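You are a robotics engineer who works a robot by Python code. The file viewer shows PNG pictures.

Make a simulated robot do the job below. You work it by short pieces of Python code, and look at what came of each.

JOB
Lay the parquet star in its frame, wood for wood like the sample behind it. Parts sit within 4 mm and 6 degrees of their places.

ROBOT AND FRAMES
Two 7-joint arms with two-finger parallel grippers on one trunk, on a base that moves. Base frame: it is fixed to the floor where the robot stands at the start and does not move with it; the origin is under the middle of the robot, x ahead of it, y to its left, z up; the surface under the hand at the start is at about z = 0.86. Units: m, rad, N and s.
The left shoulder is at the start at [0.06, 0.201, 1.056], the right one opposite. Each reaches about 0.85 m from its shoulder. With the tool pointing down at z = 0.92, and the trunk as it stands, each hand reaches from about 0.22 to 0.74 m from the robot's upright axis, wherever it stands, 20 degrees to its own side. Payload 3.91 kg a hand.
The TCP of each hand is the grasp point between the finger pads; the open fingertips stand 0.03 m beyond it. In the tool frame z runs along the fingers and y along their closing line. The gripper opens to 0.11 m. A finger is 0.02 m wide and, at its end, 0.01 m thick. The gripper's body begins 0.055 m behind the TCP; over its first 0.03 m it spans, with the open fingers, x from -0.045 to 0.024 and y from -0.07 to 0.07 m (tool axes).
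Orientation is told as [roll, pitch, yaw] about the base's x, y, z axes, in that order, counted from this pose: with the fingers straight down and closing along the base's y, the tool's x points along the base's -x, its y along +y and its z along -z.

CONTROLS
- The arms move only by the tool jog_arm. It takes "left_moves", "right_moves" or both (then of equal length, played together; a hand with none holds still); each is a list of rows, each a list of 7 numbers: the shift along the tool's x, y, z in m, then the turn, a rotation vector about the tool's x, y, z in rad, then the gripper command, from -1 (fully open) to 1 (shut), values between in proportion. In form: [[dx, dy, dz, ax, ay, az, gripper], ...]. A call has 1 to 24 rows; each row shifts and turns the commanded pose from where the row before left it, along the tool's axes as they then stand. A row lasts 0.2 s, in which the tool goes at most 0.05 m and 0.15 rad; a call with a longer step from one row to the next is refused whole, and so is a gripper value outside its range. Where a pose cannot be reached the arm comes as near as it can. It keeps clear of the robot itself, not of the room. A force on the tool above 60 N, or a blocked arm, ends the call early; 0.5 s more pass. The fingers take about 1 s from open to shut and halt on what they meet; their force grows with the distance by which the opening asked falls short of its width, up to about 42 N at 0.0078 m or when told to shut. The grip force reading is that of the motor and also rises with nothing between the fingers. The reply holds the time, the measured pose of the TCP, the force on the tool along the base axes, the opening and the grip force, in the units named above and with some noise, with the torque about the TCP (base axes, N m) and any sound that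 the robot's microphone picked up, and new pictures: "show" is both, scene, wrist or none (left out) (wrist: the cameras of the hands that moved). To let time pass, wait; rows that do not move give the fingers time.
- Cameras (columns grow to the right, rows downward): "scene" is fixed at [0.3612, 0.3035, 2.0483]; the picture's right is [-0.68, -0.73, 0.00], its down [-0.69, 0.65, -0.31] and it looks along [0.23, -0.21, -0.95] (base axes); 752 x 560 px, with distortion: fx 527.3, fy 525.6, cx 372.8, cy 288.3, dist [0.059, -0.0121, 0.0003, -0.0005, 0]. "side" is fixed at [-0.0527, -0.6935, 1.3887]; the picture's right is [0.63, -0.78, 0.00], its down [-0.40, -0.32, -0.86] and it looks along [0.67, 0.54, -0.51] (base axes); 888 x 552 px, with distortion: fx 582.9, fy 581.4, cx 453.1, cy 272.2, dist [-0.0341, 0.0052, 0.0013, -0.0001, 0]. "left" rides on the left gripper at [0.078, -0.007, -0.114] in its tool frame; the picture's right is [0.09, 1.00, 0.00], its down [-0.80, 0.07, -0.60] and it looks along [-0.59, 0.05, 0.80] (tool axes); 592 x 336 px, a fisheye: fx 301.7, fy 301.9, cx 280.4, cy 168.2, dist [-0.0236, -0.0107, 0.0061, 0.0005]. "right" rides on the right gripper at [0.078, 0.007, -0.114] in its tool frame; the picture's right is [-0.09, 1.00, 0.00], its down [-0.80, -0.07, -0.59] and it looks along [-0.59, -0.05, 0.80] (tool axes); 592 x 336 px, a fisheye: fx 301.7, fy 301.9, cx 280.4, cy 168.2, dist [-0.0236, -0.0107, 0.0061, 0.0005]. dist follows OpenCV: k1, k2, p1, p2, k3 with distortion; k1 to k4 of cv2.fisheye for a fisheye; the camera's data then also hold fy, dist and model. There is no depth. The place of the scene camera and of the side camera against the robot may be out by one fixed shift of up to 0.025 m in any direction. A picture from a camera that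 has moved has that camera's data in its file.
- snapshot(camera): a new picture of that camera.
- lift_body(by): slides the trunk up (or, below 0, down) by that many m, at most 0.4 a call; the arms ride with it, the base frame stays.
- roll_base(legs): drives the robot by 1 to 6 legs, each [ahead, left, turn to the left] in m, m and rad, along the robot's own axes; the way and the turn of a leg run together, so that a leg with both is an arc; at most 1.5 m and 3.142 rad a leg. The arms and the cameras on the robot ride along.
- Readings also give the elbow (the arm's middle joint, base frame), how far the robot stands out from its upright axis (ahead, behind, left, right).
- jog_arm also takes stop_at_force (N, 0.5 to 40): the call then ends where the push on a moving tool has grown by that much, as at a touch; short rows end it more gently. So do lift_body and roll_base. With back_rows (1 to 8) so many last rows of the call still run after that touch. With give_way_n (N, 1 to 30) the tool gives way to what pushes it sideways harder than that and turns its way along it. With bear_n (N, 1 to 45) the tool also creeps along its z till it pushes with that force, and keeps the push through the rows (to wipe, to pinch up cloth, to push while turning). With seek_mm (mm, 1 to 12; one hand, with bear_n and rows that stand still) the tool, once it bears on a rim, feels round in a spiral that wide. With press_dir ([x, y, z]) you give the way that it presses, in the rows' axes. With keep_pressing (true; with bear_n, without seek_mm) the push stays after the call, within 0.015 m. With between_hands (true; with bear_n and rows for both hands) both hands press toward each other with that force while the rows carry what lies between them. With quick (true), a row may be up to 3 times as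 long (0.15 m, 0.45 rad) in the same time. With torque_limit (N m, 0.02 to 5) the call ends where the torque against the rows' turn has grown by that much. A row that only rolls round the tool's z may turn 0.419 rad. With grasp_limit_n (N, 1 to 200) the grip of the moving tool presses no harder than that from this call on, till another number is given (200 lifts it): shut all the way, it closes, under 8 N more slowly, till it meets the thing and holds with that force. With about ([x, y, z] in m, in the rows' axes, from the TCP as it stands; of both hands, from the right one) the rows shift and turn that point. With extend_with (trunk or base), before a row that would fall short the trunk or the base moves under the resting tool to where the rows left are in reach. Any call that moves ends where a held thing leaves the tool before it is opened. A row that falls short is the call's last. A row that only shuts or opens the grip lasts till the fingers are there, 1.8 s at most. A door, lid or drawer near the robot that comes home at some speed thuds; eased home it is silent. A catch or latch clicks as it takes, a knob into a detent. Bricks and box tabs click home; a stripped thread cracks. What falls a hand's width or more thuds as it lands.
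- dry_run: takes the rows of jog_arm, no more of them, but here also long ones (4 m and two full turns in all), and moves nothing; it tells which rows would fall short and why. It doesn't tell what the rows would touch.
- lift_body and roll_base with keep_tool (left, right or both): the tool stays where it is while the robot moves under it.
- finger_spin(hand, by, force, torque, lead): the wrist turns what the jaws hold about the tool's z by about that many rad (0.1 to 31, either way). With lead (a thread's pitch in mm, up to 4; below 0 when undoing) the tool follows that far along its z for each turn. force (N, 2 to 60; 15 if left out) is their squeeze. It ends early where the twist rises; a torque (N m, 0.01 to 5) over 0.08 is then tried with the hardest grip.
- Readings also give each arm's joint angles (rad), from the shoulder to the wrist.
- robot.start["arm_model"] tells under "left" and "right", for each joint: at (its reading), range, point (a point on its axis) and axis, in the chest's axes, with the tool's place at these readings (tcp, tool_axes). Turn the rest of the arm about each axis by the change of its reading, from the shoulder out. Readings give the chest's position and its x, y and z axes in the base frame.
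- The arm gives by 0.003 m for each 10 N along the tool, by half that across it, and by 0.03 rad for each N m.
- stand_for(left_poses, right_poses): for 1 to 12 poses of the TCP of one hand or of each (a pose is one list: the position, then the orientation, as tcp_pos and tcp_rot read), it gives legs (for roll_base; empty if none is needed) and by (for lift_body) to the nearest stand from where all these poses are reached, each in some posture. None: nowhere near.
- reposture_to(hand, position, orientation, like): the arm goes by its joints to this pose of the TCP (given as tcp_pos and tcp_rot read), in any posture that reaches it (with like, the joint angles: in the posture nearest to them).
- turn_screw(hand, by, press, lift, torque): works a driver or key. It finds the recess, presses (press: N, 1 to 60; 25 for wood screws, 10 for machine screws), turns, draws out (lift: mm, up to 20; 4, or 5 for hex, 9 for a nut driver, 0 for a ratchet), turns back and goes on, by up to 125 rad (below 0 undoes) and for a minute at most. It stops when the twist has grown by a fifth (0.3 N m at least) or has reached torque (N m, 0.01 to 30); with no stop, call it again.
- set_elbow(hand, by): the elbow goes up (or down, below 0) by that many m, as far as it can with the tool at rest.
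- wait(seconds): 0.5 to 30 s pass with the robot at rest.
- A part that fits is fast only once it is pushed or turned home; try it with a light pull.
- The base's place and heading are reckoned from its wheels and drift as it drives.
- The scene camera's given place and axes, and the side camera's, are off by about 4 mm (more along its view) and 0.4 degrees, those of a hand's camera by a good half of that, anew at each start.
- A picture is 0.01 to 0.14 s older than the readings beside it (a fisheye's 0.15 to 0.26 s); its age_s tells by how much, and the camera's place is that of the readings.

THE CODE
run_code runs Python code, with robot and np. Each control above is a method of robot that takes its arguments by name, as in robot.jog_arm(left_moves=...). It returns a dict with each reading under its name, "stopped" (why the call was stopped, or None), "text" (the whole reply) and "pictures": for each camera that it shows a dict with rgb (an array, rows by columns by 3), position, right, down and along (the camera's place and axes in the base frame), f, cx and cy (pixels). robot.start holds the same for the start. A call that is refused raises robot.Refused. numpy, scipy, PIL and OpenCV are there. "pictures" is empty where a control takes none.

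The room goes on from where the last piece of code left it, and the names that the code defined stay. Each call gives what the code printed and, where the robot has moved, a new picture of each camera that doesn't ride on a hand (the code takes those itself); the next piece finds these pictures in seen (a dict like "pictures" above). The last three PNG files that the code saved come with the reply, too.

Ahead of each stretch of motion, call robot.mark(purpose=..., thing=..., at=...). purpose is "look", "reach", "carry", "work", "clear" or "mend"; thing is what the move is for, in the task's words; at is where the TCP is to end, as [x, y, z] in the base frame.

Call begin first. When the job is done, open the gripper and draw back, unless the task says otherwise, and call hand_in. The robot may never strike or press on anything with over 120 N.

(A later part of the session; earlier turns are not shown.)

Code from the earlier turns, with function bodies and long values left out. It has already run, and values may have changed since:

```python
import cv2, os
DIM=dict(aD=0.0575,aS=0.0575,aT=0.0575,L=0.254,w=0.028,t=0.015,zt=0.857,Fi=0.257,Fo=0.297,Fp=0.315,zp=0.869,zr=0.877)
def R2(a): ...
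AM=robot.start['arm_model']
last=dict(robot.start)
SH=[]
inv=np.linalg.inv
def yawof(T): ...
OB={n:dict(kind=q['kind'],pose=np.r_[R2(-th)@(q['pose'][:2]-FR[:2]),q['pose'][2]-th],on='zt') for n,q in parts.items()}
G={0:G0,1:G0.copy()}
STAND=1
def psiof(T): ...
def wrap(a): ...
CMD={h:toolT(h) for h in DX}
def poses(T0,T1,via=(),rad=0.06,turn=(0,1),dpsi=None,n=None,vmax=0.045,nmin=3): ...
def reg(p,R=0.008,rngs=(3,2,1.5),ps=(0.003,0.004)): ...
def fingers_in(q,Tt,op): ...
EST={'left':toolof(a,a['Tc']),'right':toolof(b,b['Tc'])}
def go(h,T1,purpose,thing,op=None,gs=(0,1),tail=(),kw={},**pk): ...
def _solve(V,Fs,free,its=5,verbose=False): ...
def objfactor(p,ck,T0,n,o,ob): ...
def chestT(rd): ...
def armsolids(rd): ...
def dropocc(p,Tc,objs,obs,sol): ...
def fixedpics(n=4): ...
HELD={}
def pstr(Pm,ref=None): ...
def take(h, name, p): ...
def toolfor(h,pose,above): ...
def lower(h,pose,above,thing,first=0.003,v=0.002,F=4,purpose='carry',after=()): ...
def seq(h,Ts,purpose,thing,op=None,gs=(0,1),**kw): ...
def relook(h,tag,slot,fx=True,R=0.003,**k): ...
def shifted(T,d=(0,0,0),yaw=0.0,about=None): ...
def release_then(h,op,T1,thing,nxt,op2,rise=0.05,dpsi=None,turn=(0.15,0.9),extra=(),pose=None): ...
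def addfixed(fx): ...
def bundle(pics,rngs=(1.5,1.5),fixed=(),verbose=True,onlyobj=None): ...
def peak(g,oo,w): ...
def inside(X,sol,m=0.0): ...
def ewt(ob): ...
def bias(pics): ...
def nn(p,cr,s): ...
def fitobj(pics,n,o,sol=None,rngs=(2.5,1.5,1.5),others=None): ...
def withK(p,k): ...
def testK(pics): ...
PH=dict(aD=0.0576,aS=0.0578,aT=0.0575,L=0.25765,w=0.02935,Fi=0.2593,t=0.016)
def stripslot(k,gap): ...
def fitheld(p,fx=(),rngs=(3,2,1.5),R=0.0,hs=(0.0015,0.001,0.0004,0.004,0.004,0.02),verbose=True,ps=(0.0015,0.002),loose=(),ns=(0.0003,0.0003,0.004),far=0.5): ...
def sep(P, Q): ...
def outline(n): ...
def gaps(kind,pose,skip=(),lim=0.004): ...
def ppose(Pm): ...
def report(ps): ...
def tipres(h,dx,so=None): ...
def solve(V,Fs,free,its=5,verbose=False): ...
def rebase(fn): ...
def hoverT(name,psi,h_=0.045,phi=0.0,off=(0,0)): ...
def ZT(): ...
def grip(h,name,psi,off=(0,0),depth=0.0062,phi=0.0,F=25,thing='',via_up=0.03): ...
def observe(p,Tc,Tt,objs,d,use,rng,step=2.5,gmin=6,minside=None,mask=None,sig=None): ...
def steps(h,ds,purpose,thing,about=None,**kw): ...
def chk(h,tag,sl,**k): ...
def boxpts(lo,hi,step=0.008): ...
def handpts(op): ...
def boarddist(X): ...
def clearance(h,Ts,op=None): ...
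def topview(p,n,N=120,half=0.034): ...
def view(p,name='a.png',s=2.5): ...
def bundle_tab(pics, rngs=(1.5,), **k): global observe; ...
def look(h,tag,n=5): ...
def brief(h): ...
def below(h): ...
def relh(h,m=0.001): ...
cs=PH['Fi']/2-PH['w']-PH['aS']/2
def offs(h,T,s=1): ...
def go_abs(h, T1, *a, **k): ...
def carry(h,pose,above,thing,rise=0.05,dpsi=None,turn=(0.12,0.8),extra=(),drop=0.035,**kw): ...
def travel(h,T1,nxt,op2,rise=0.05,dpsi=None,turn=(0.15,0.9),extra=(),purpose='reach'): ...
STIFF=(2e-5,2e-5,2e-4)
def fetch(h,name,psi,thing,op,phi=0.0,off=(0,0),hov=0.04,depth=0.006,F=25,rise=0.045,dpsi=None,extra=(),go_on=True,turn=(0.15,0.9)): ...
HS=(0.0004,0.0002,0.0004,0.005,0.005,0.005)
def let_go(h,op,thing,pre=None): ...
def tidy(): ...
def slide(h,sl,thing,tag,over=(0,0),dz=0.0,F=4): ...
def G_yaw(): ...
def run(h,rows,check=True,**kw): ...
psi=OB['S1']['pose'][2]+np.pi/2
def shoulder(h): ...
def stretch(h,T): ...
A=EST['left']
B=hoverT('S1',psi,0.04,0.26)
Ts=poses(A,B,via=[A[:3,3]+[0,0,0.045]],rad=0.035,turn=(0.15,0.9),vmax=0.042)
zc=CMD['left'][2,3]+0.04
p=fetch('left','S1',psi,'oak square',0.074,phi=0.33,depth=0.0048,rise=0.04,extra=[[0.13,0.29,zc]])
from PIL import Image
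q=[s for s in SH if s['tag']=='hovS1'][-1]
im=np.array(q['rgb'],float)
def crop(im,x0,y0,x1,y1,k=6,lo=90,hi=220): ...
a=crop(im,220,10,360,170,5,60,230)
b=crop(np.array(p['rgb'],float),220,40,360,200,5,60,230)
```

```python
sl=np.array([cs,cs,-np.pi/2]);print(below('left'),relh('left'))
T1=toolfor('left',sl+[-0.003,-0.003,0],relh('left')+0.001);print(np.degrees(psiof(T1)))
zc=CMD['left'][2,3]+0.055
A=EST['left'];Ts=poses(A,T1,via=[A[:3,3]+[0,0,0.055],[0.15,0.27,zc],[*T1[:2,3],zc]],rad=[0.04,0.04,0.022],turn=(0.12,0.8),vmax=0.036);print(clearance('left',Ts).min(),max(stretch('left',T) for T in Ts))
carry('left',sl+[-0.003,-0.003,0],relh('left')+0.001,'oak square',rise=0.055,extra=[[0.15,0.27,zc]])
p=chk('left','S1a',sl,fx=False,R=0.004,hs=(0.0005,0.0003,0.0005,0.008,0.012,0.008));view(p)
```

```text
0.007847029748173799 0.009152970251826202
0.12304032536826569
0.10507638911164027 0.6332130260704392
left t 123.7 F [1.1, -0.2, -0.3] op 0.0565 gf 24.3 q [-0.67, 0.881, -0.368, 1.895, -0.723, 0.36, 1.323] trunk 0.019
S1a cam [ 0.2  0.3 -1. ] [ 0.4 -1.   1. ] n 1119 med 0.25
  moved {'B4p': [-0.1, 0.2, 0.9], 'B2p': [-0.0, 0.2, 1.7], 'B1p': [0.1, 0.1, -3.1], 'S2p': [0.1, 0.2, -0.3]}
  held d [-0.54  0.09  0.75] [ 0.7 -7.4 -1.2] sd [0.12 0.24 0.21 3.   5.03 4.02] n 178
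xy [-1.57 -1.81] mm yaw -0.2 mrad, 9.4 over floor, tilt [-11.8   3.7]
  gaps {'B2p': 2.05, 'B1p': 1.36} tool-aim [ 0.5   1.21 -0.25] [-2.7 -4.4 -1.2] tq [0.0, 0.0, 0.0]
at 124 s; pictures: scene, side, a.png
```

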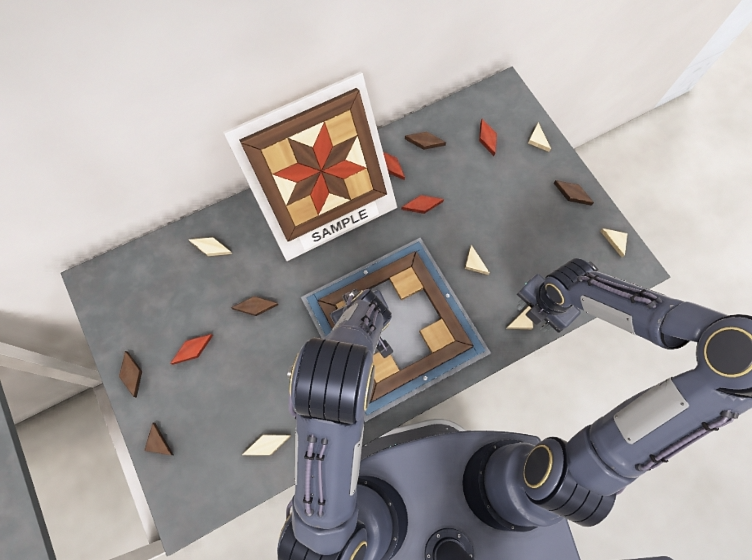

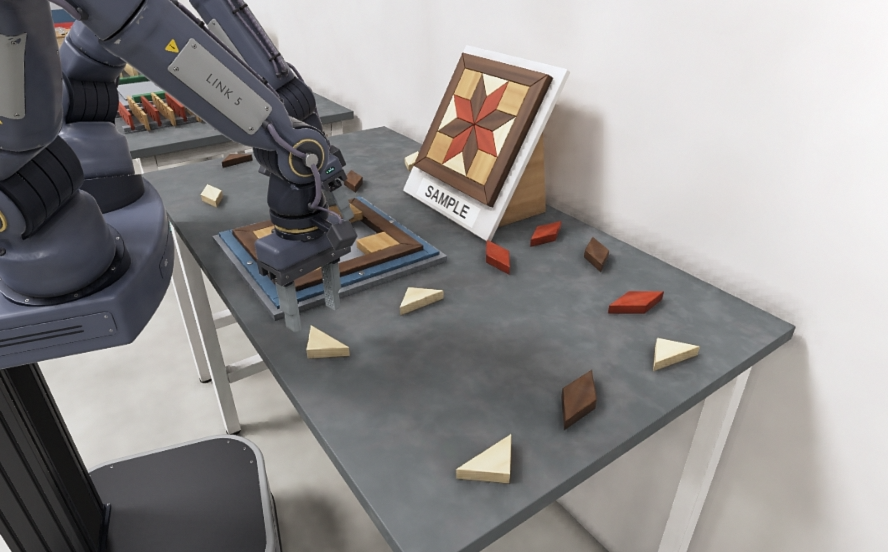

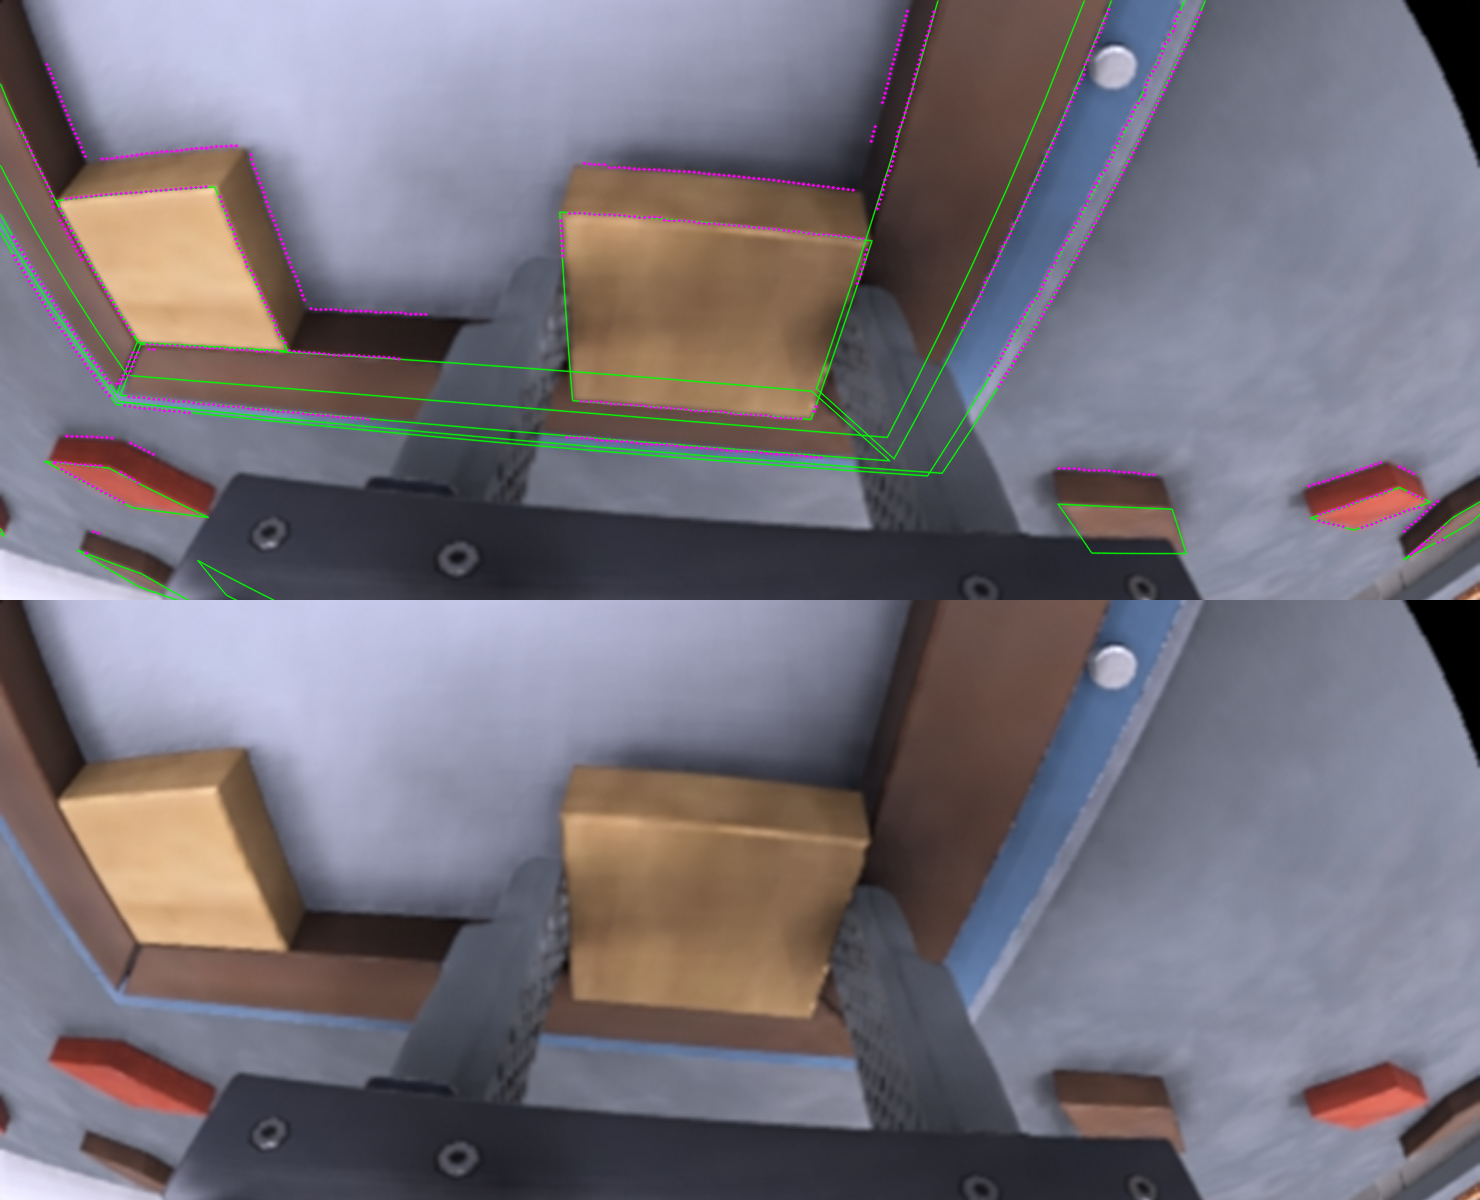

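```python
p=slide('left',sl,'oak square','S1b',over=(0.5,0.6),dz=-0.5)
Pm=EST['left']@HELD['left']['H'];print(relh('left'))
if np.abs(Pm[:2,3]-sl[:2]).max()<0.0006: p=let_go('left',0.066,'oak square')
view(p)
```

```text
left t 125.5 F [-1.2, -0.7, 0.3] op 0.0565 gf 24.5 q [-0.661, 0.878, -0.368, 1.897, -0.724, 0.354, 1.312] trunk 0.019
S1b cam [ 0.5  0.6 -0.7] [-0.3  0.1 -0.2] n 1113 med 0.22
  moved {'B4p': [-0.1, 0.2, 0.3], 'B1p': [0.1, 0.1, -2.6], 'S2p': [0.0, 0.1, -0.3]}
  held d [-0.18 -0.02  0.27] [-0.6 -1.6  0. ] sd [0.1  0.2  0.18 2.55 3.78 3.13] n 178
xy [ 0.19 -0.08] mm yaw -2.8 mrad, 9.0 over floor, tilt [-13.1   6. ]
  gaps {'B2p': 0.27, 'B1p': -0.12} tool-aim [-0.55 -0.51  0.26] [-2.8  0.4 -3. ] tq [-0.1, 0.07, -0.18]
F map [-1.6 -1.7] 1.05
0.008311263733773396
left t 126.7 F [-0.4, 0.7, 0.2] op 0.0655 gf 0.1 q [-0.665, 0.881, -0.372, 1.895, -0.724, 0.356, 1.316] trunk 0.019
relS1p cam [ 0.6  0.5 -1.3] [ 5.7 -2.3  2. ] n 1173 med 0.23
  moved {'B4p': [-0.2, 0.2, -0.3], 'B2p': [0.6, 0.1, 0.2], 'S2p': [-0.1, 0.2, 0.6], 'S1p': [-0.6, 0.1, 2.7]}
S1p at [   70.99    71.44 -1570.94] {'B2p': 0.37, 'B1p': 0.67}
at 127 s; pictures: scene, side, a.png
```

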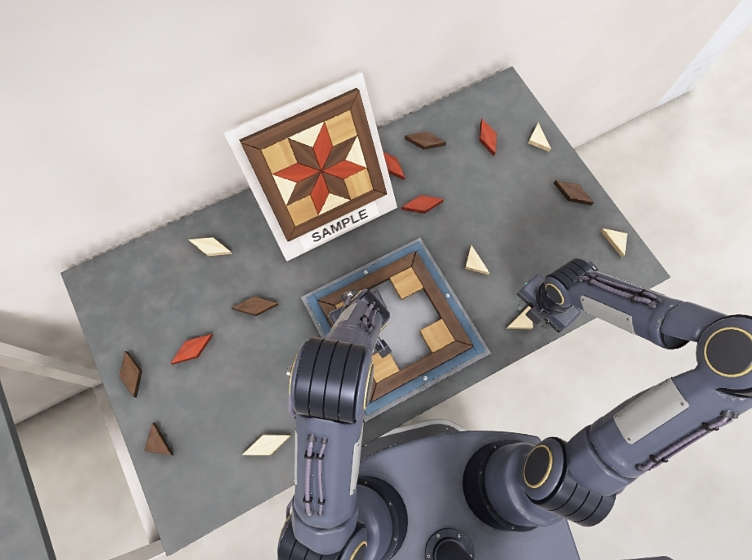

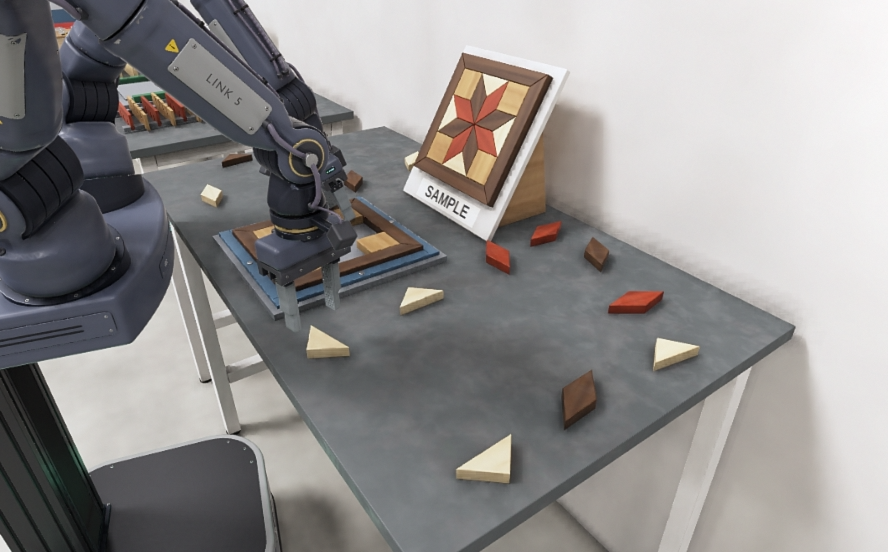

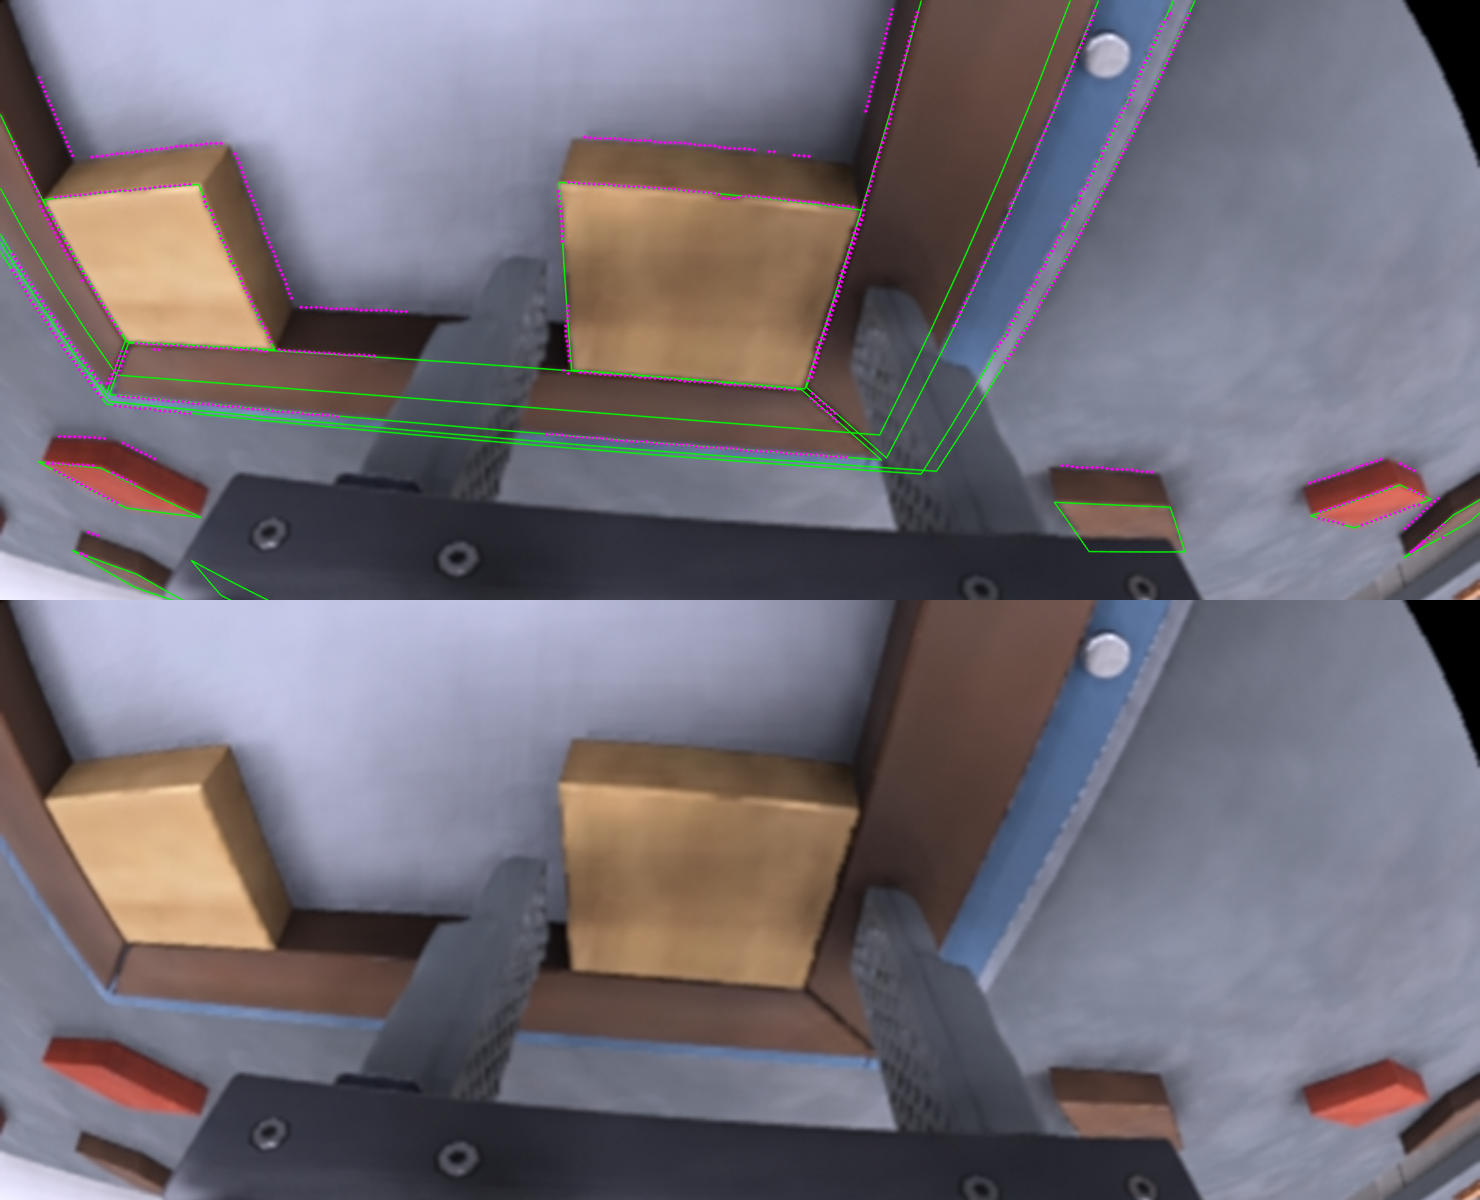

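```python
tidy();print(OB['K2']['pose'])
psiK2=OB['K2']['pose'][2]-np.pi/8
B=hoverT('K2',psiK2,0.04);print(clearance('left',poses(EST['left'],B,via=[EST['left'][:3,3]+[0,0,0.04]],rad=0.035,turn=(0.15,0.9))).min())
p=fetch('left','K2',psiK2,'dark rhombus',0.056,rise=0.04,go_on=False)
q=look('right','hovT2b');fitheld(q,R=0.004,loose=['T2'],ns=STIFF);print(OB['T2']['pose'],np.degrees(psiof(EST['right'])),EST['right'][:3,3]);view(q)
```

```text
[0.18932458 0.26097416 1.17675869]
0.08536062480676507
left t 130.3 F [0.3, 0.1, 0.1] op 0.0553 gf 0.1 q [-0.007, 0.81, -0.237, 1.4, -0.223, 0.899, 1.023] trunk 0.019
hovK2 cam [ 0.1 -1.3  1.2] [-2.4 -1.3 -0.3] n 283 med 0.28
  moved {'K2': [0.7, -1.3, -4.4]}
hovT2b cam [0.1 2.3 0.6] [-1.8  2.3  0.4] n 606 med 0.23
  moved {'T2': [0.4, -0.5, 1.5]}
[-0.13474149 -0.26635753  1.84104585] 105.4212776745031 [-0.1347981  -0.26587719  0.95109306]
at 131 s; pictures: scene, side, a.png
```

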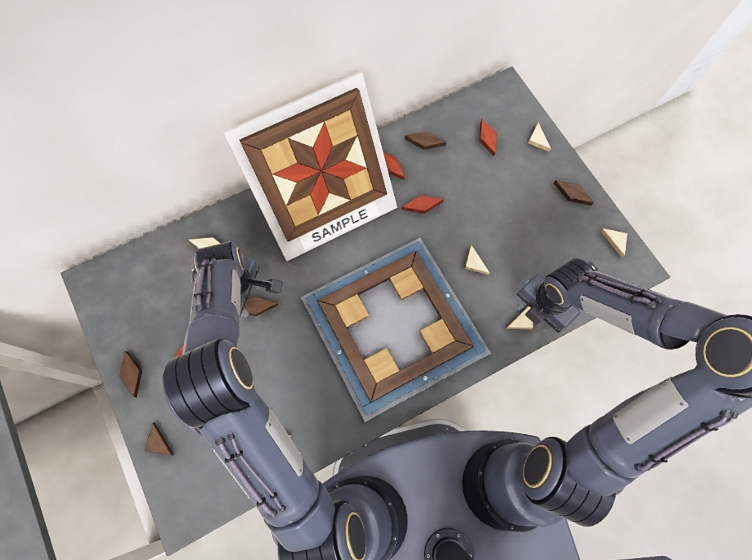

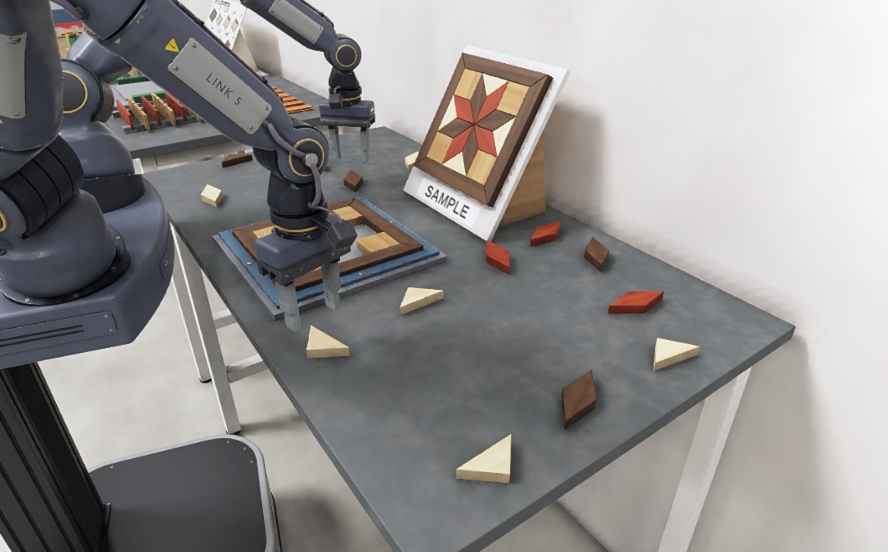

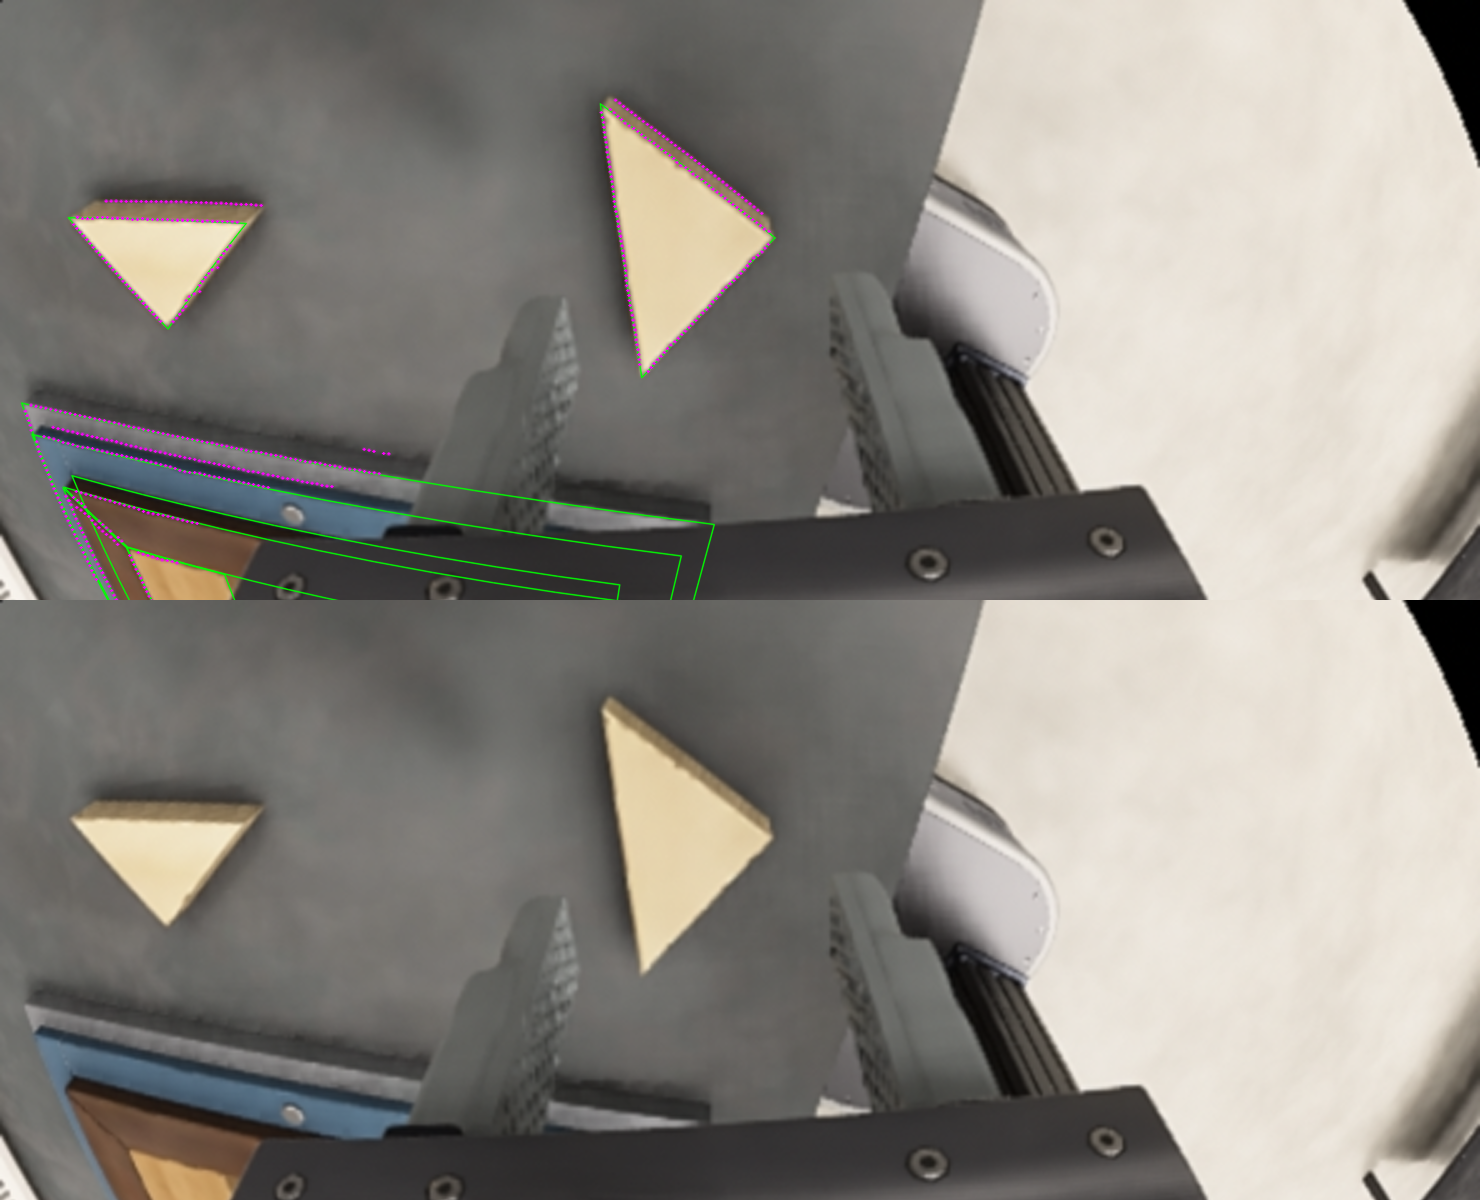

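```python
p=grip('right','T2',OB['T2']['pose'][2],depth=0.006,F=20,thing='maple triangle');view(p)
```

```text
right t 134.0 F [-0.1, 0.5, -0.8] op 0.0394 gf 20.4 q [0.565, 0.55, 0.276, 2.091, -0.932, 0.597, -1.625] trunk 0.019
gripT2 cam [0.  0.  0.2] [-0.4  0.2  0. ] n 495 med 0.29
  held d [0.22 0.05 0.43] [0.  0.2 1.2] sd [0.22 0.09 0.35 2.97 2.91 3.27] n 157
tool-aim [0.7 0.3 1.1] moved by the grip: xy [-0.13  0.34] mm yaw -2.5 mrad, -11.5 over floor, tilt [0.1 0.6] tip in part [-0.26 -0.86 11.38] op 0.0394
at 135 s; pictures: scene, side, a.png
```

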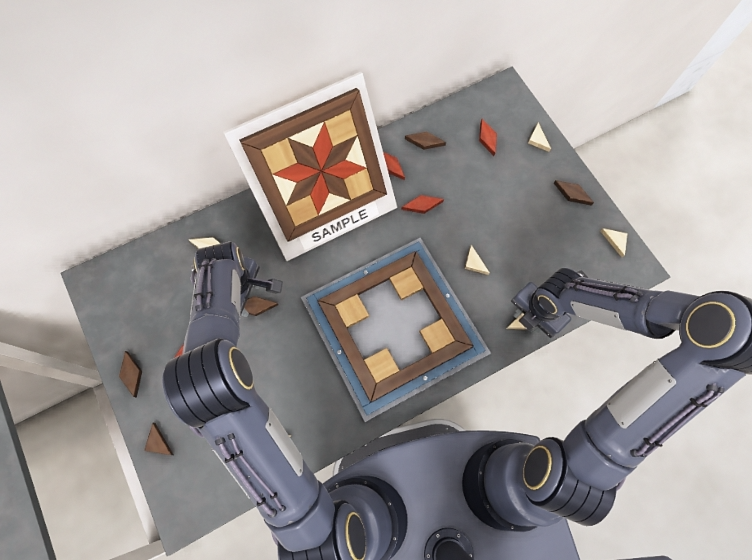

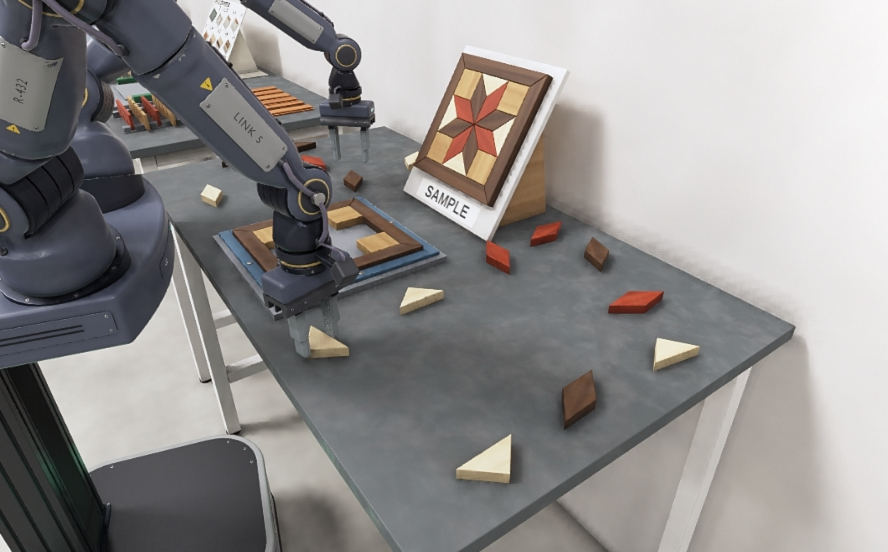

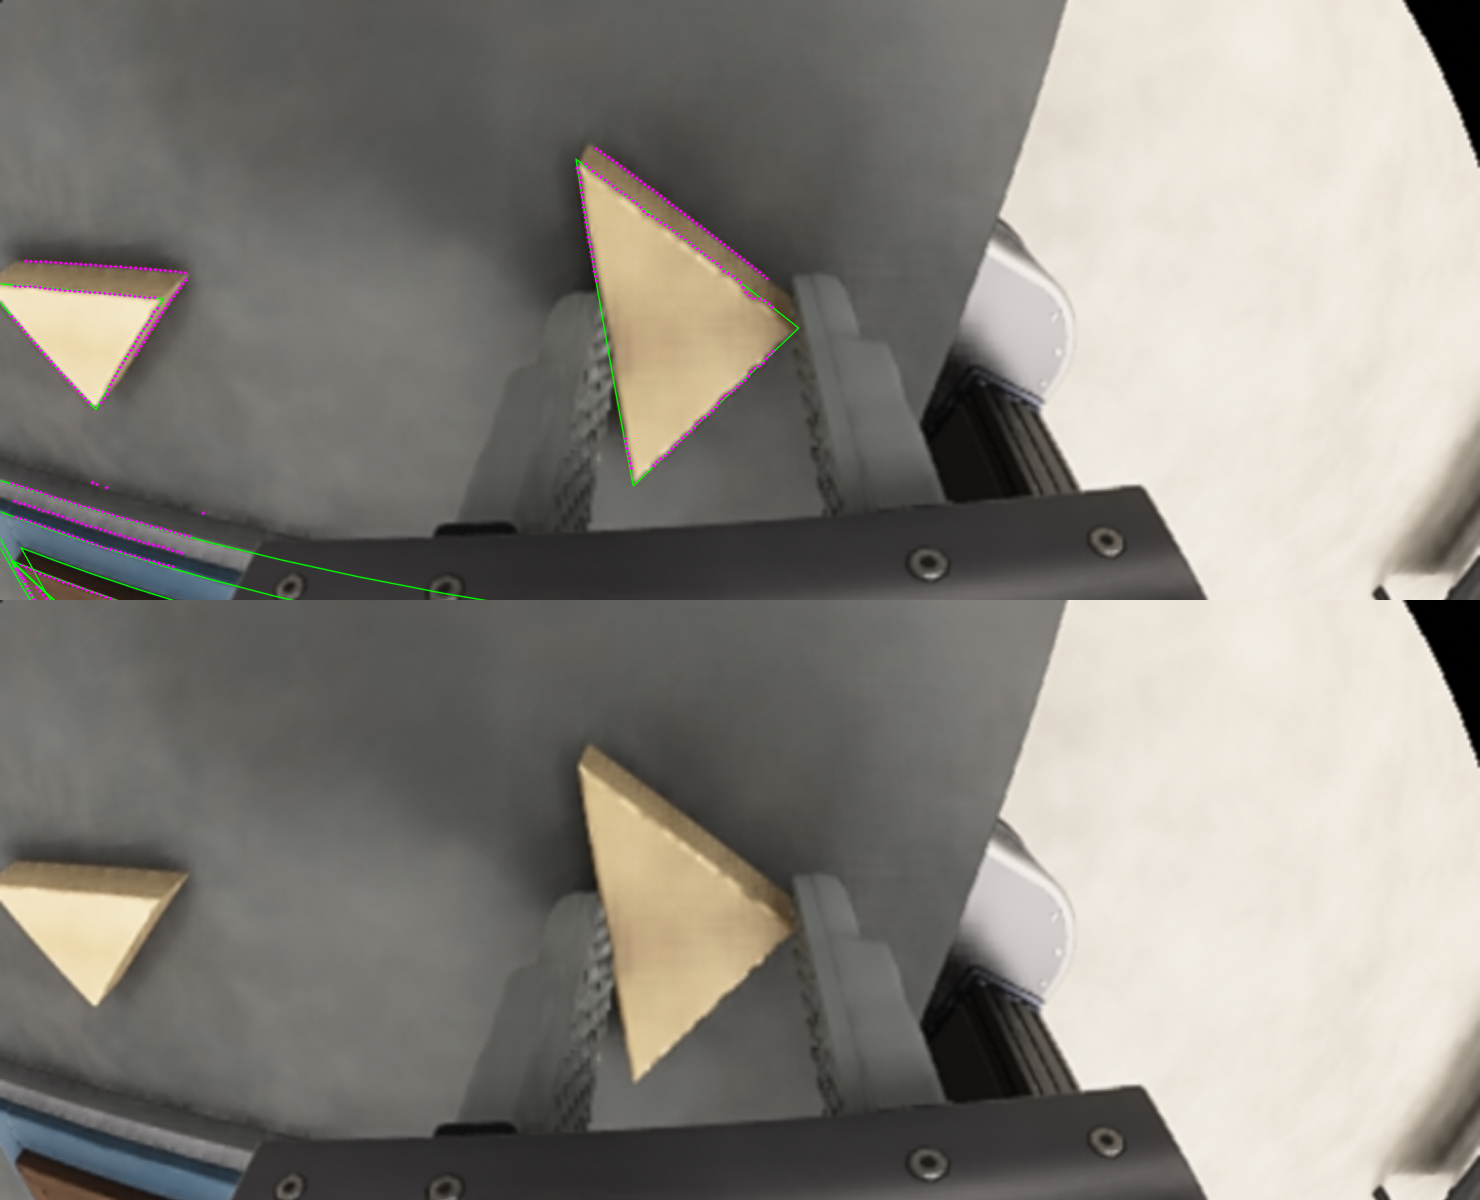

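```python
ct=PH['Fi']/2-PH['w']-PH['aT']/(2*np.sqrt(2));print(ct,{n:(OB[n]['pose']*1e3).round(1) for n in ('S1p','S2p','S3p','S4p')},relh('right'))
sl=np.array([ct,0.0001,np.pi/2])
carry('right',sl+[-0.003,0,0],0.020,'maple triangle',rise=0.055,drop=0.025)
p=chk('right','T2a',sl,fx=False,R=0.004,hs=(0.0005,0.0003,0.0005,0.008,0.008,0.008));view(p)
```

```text
0.07997068004088674 {'S1p': array([   71. ,    71.4, -1570.9]), 'S2p': array([   70.7,   -70.5, -1571.1]), 'S3p': array([  -71.2,   -70.6, -3138.2]), 'S4p': array([  -71.1,    70.5, -1563.6])} 0.005652527624116589
right t 138.4 F [-0.1, -0.8, 0.2] op 0.0394 gf 20.2 q [-0.183, 1.045, 0.361, 1.428, -0.778, 1.011, -0.908] trunk 0.019
T2a cam [ 0.1  0.5 -1.5] [0.2 1.1 1.1] n 1077 med 0.2
  moved {'B3p': [-0.6, 0.0, 1.1], 'S2p': [0.2, -0.3, -0.1], 'S4p': [-0.2, 0.4, 0.1], 'S3p': [-0.2, -0.1, -0.6]}
  held d [-0.05  0.03 -0.02] [ 0.8 -1.9 -1.7] sd [0.23 0.12 0.34 7.12 6.42 3.03] n 151
xy [-1.73 -0.61] mm yaw 3.4 mrad, 19.0 over floor, tilt [1.  1.3]
  gaps {'B1p': 1.66, 'S2p': 0.76, 'S1p': 2.31} tool-aim [ 1.37 -0.53 -1.  ] [-3.2  1.9  1.7] tq [-0.01, 0.01, 0.02]
at 139 s; pictures: scene, side, a.png
```

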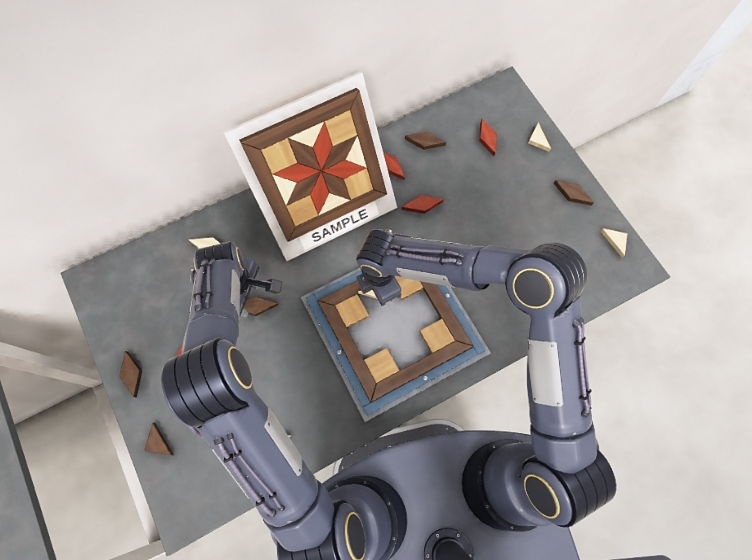

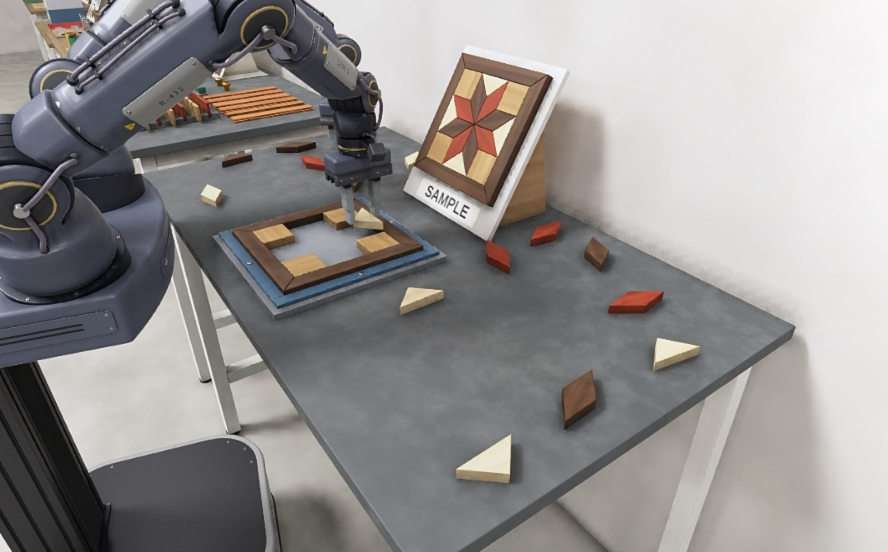

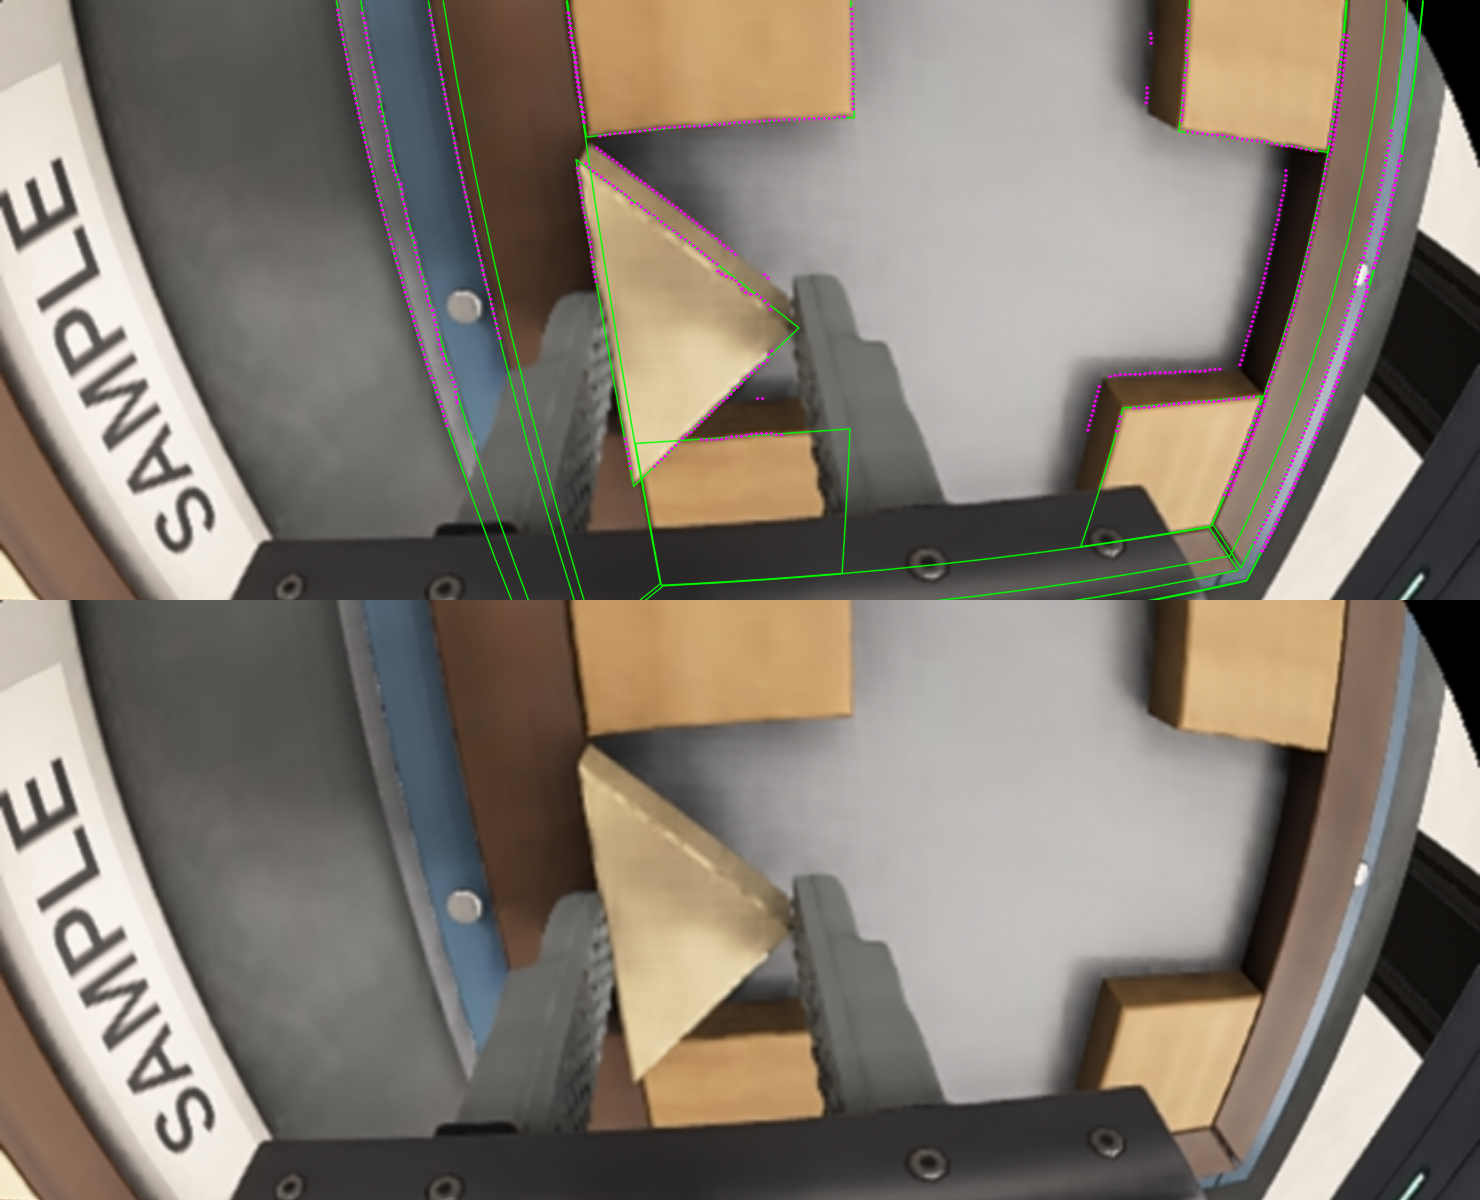

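```python
def sink(h,sl,thing,tag,hold=(0,0),over=(0,0),F=3.5,m=0.0012,extra=(0,0),check=True):
    # correct while still above the neighbours, sink to the release height, then close the held-back offset
    Pm=EST[h]@HELD[h]['H'];z0=(Pm[2,3]-DIM['zp'])*1e3;z1=relh(h,m)*1e3
    e=(sl[:2]-Pm[:2,3])*1e3;a=wrap(sl[2]-yawof(Pm))*1e3;c=e+np.array(hold)+np.array(extra)
    zs=min(z0,max(17.2,z0-2.0));ds=[(*c,zs-z0,a)]
    zz=[z for z in (16.2,15.0,13.0,10.0) if zs-0.5>z>z1+1]+[z1]
    ds+=[(*c,z-z0,a) for z in zz]
    f=e+np.array(over)+np.array(extra)
    if np.hypot(*(f-c))>0.2: ds+=[(*(c+(f-c)*0.6),z1-z0,a),(*f,z1-z0,a)]
    r=steps(h,ds,'carry',thing,about=Pm[:3,3],stop_at_force=F)
    if not check: return r
    p=chk(h,tag,sl,fx=False,hs=HS);print('F map',(R2(-G_yaw())@np.array(last['meanF'][:2])).round(1),last['meanF'][2],'release height',round(relh(h)*1e3,1));return p
p=sink('right',sl,'maple triangle','T2b',hold=(-2,0),over=(0.4,0));view(p)
```

```text
right t 140.8 F [-0.2, 0.6, -0.3] op 0.0394 gf 20.5 q [-0.185, 1.073, 0.349, 1.422, -0.787, 0.988, -0.894] trunk 0.019
T2b cam [-0.4  0.4 -1.1] [0.2 0.6 1.1] n 973 med 0.16
  moved {'B3p': [-0.3, 0.0, 1.0]}
  held d [-0.11  0.02  0.14] [0.4 0.1 0.6] sd [0.19 0.09 0.29 4.63 4.43 2.62] n 153
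xy [-0.96  0.95] mm yaw -6.1 mrad, 5.5 over floor, tilt [2.1 1.3]
  gaps {'B1p': 0.83, 'S2p': 2.25, 'S1p': 0.86} tool-aim [-1.29  0.83 -0.18] [ 0.1  1.5 -5.5] tq [-0.02, -0.01, 0.02]
F map [-0.1 -0.3] -0.38 release height 5.5
at 141 s; pictures: scene, side, a.png
```

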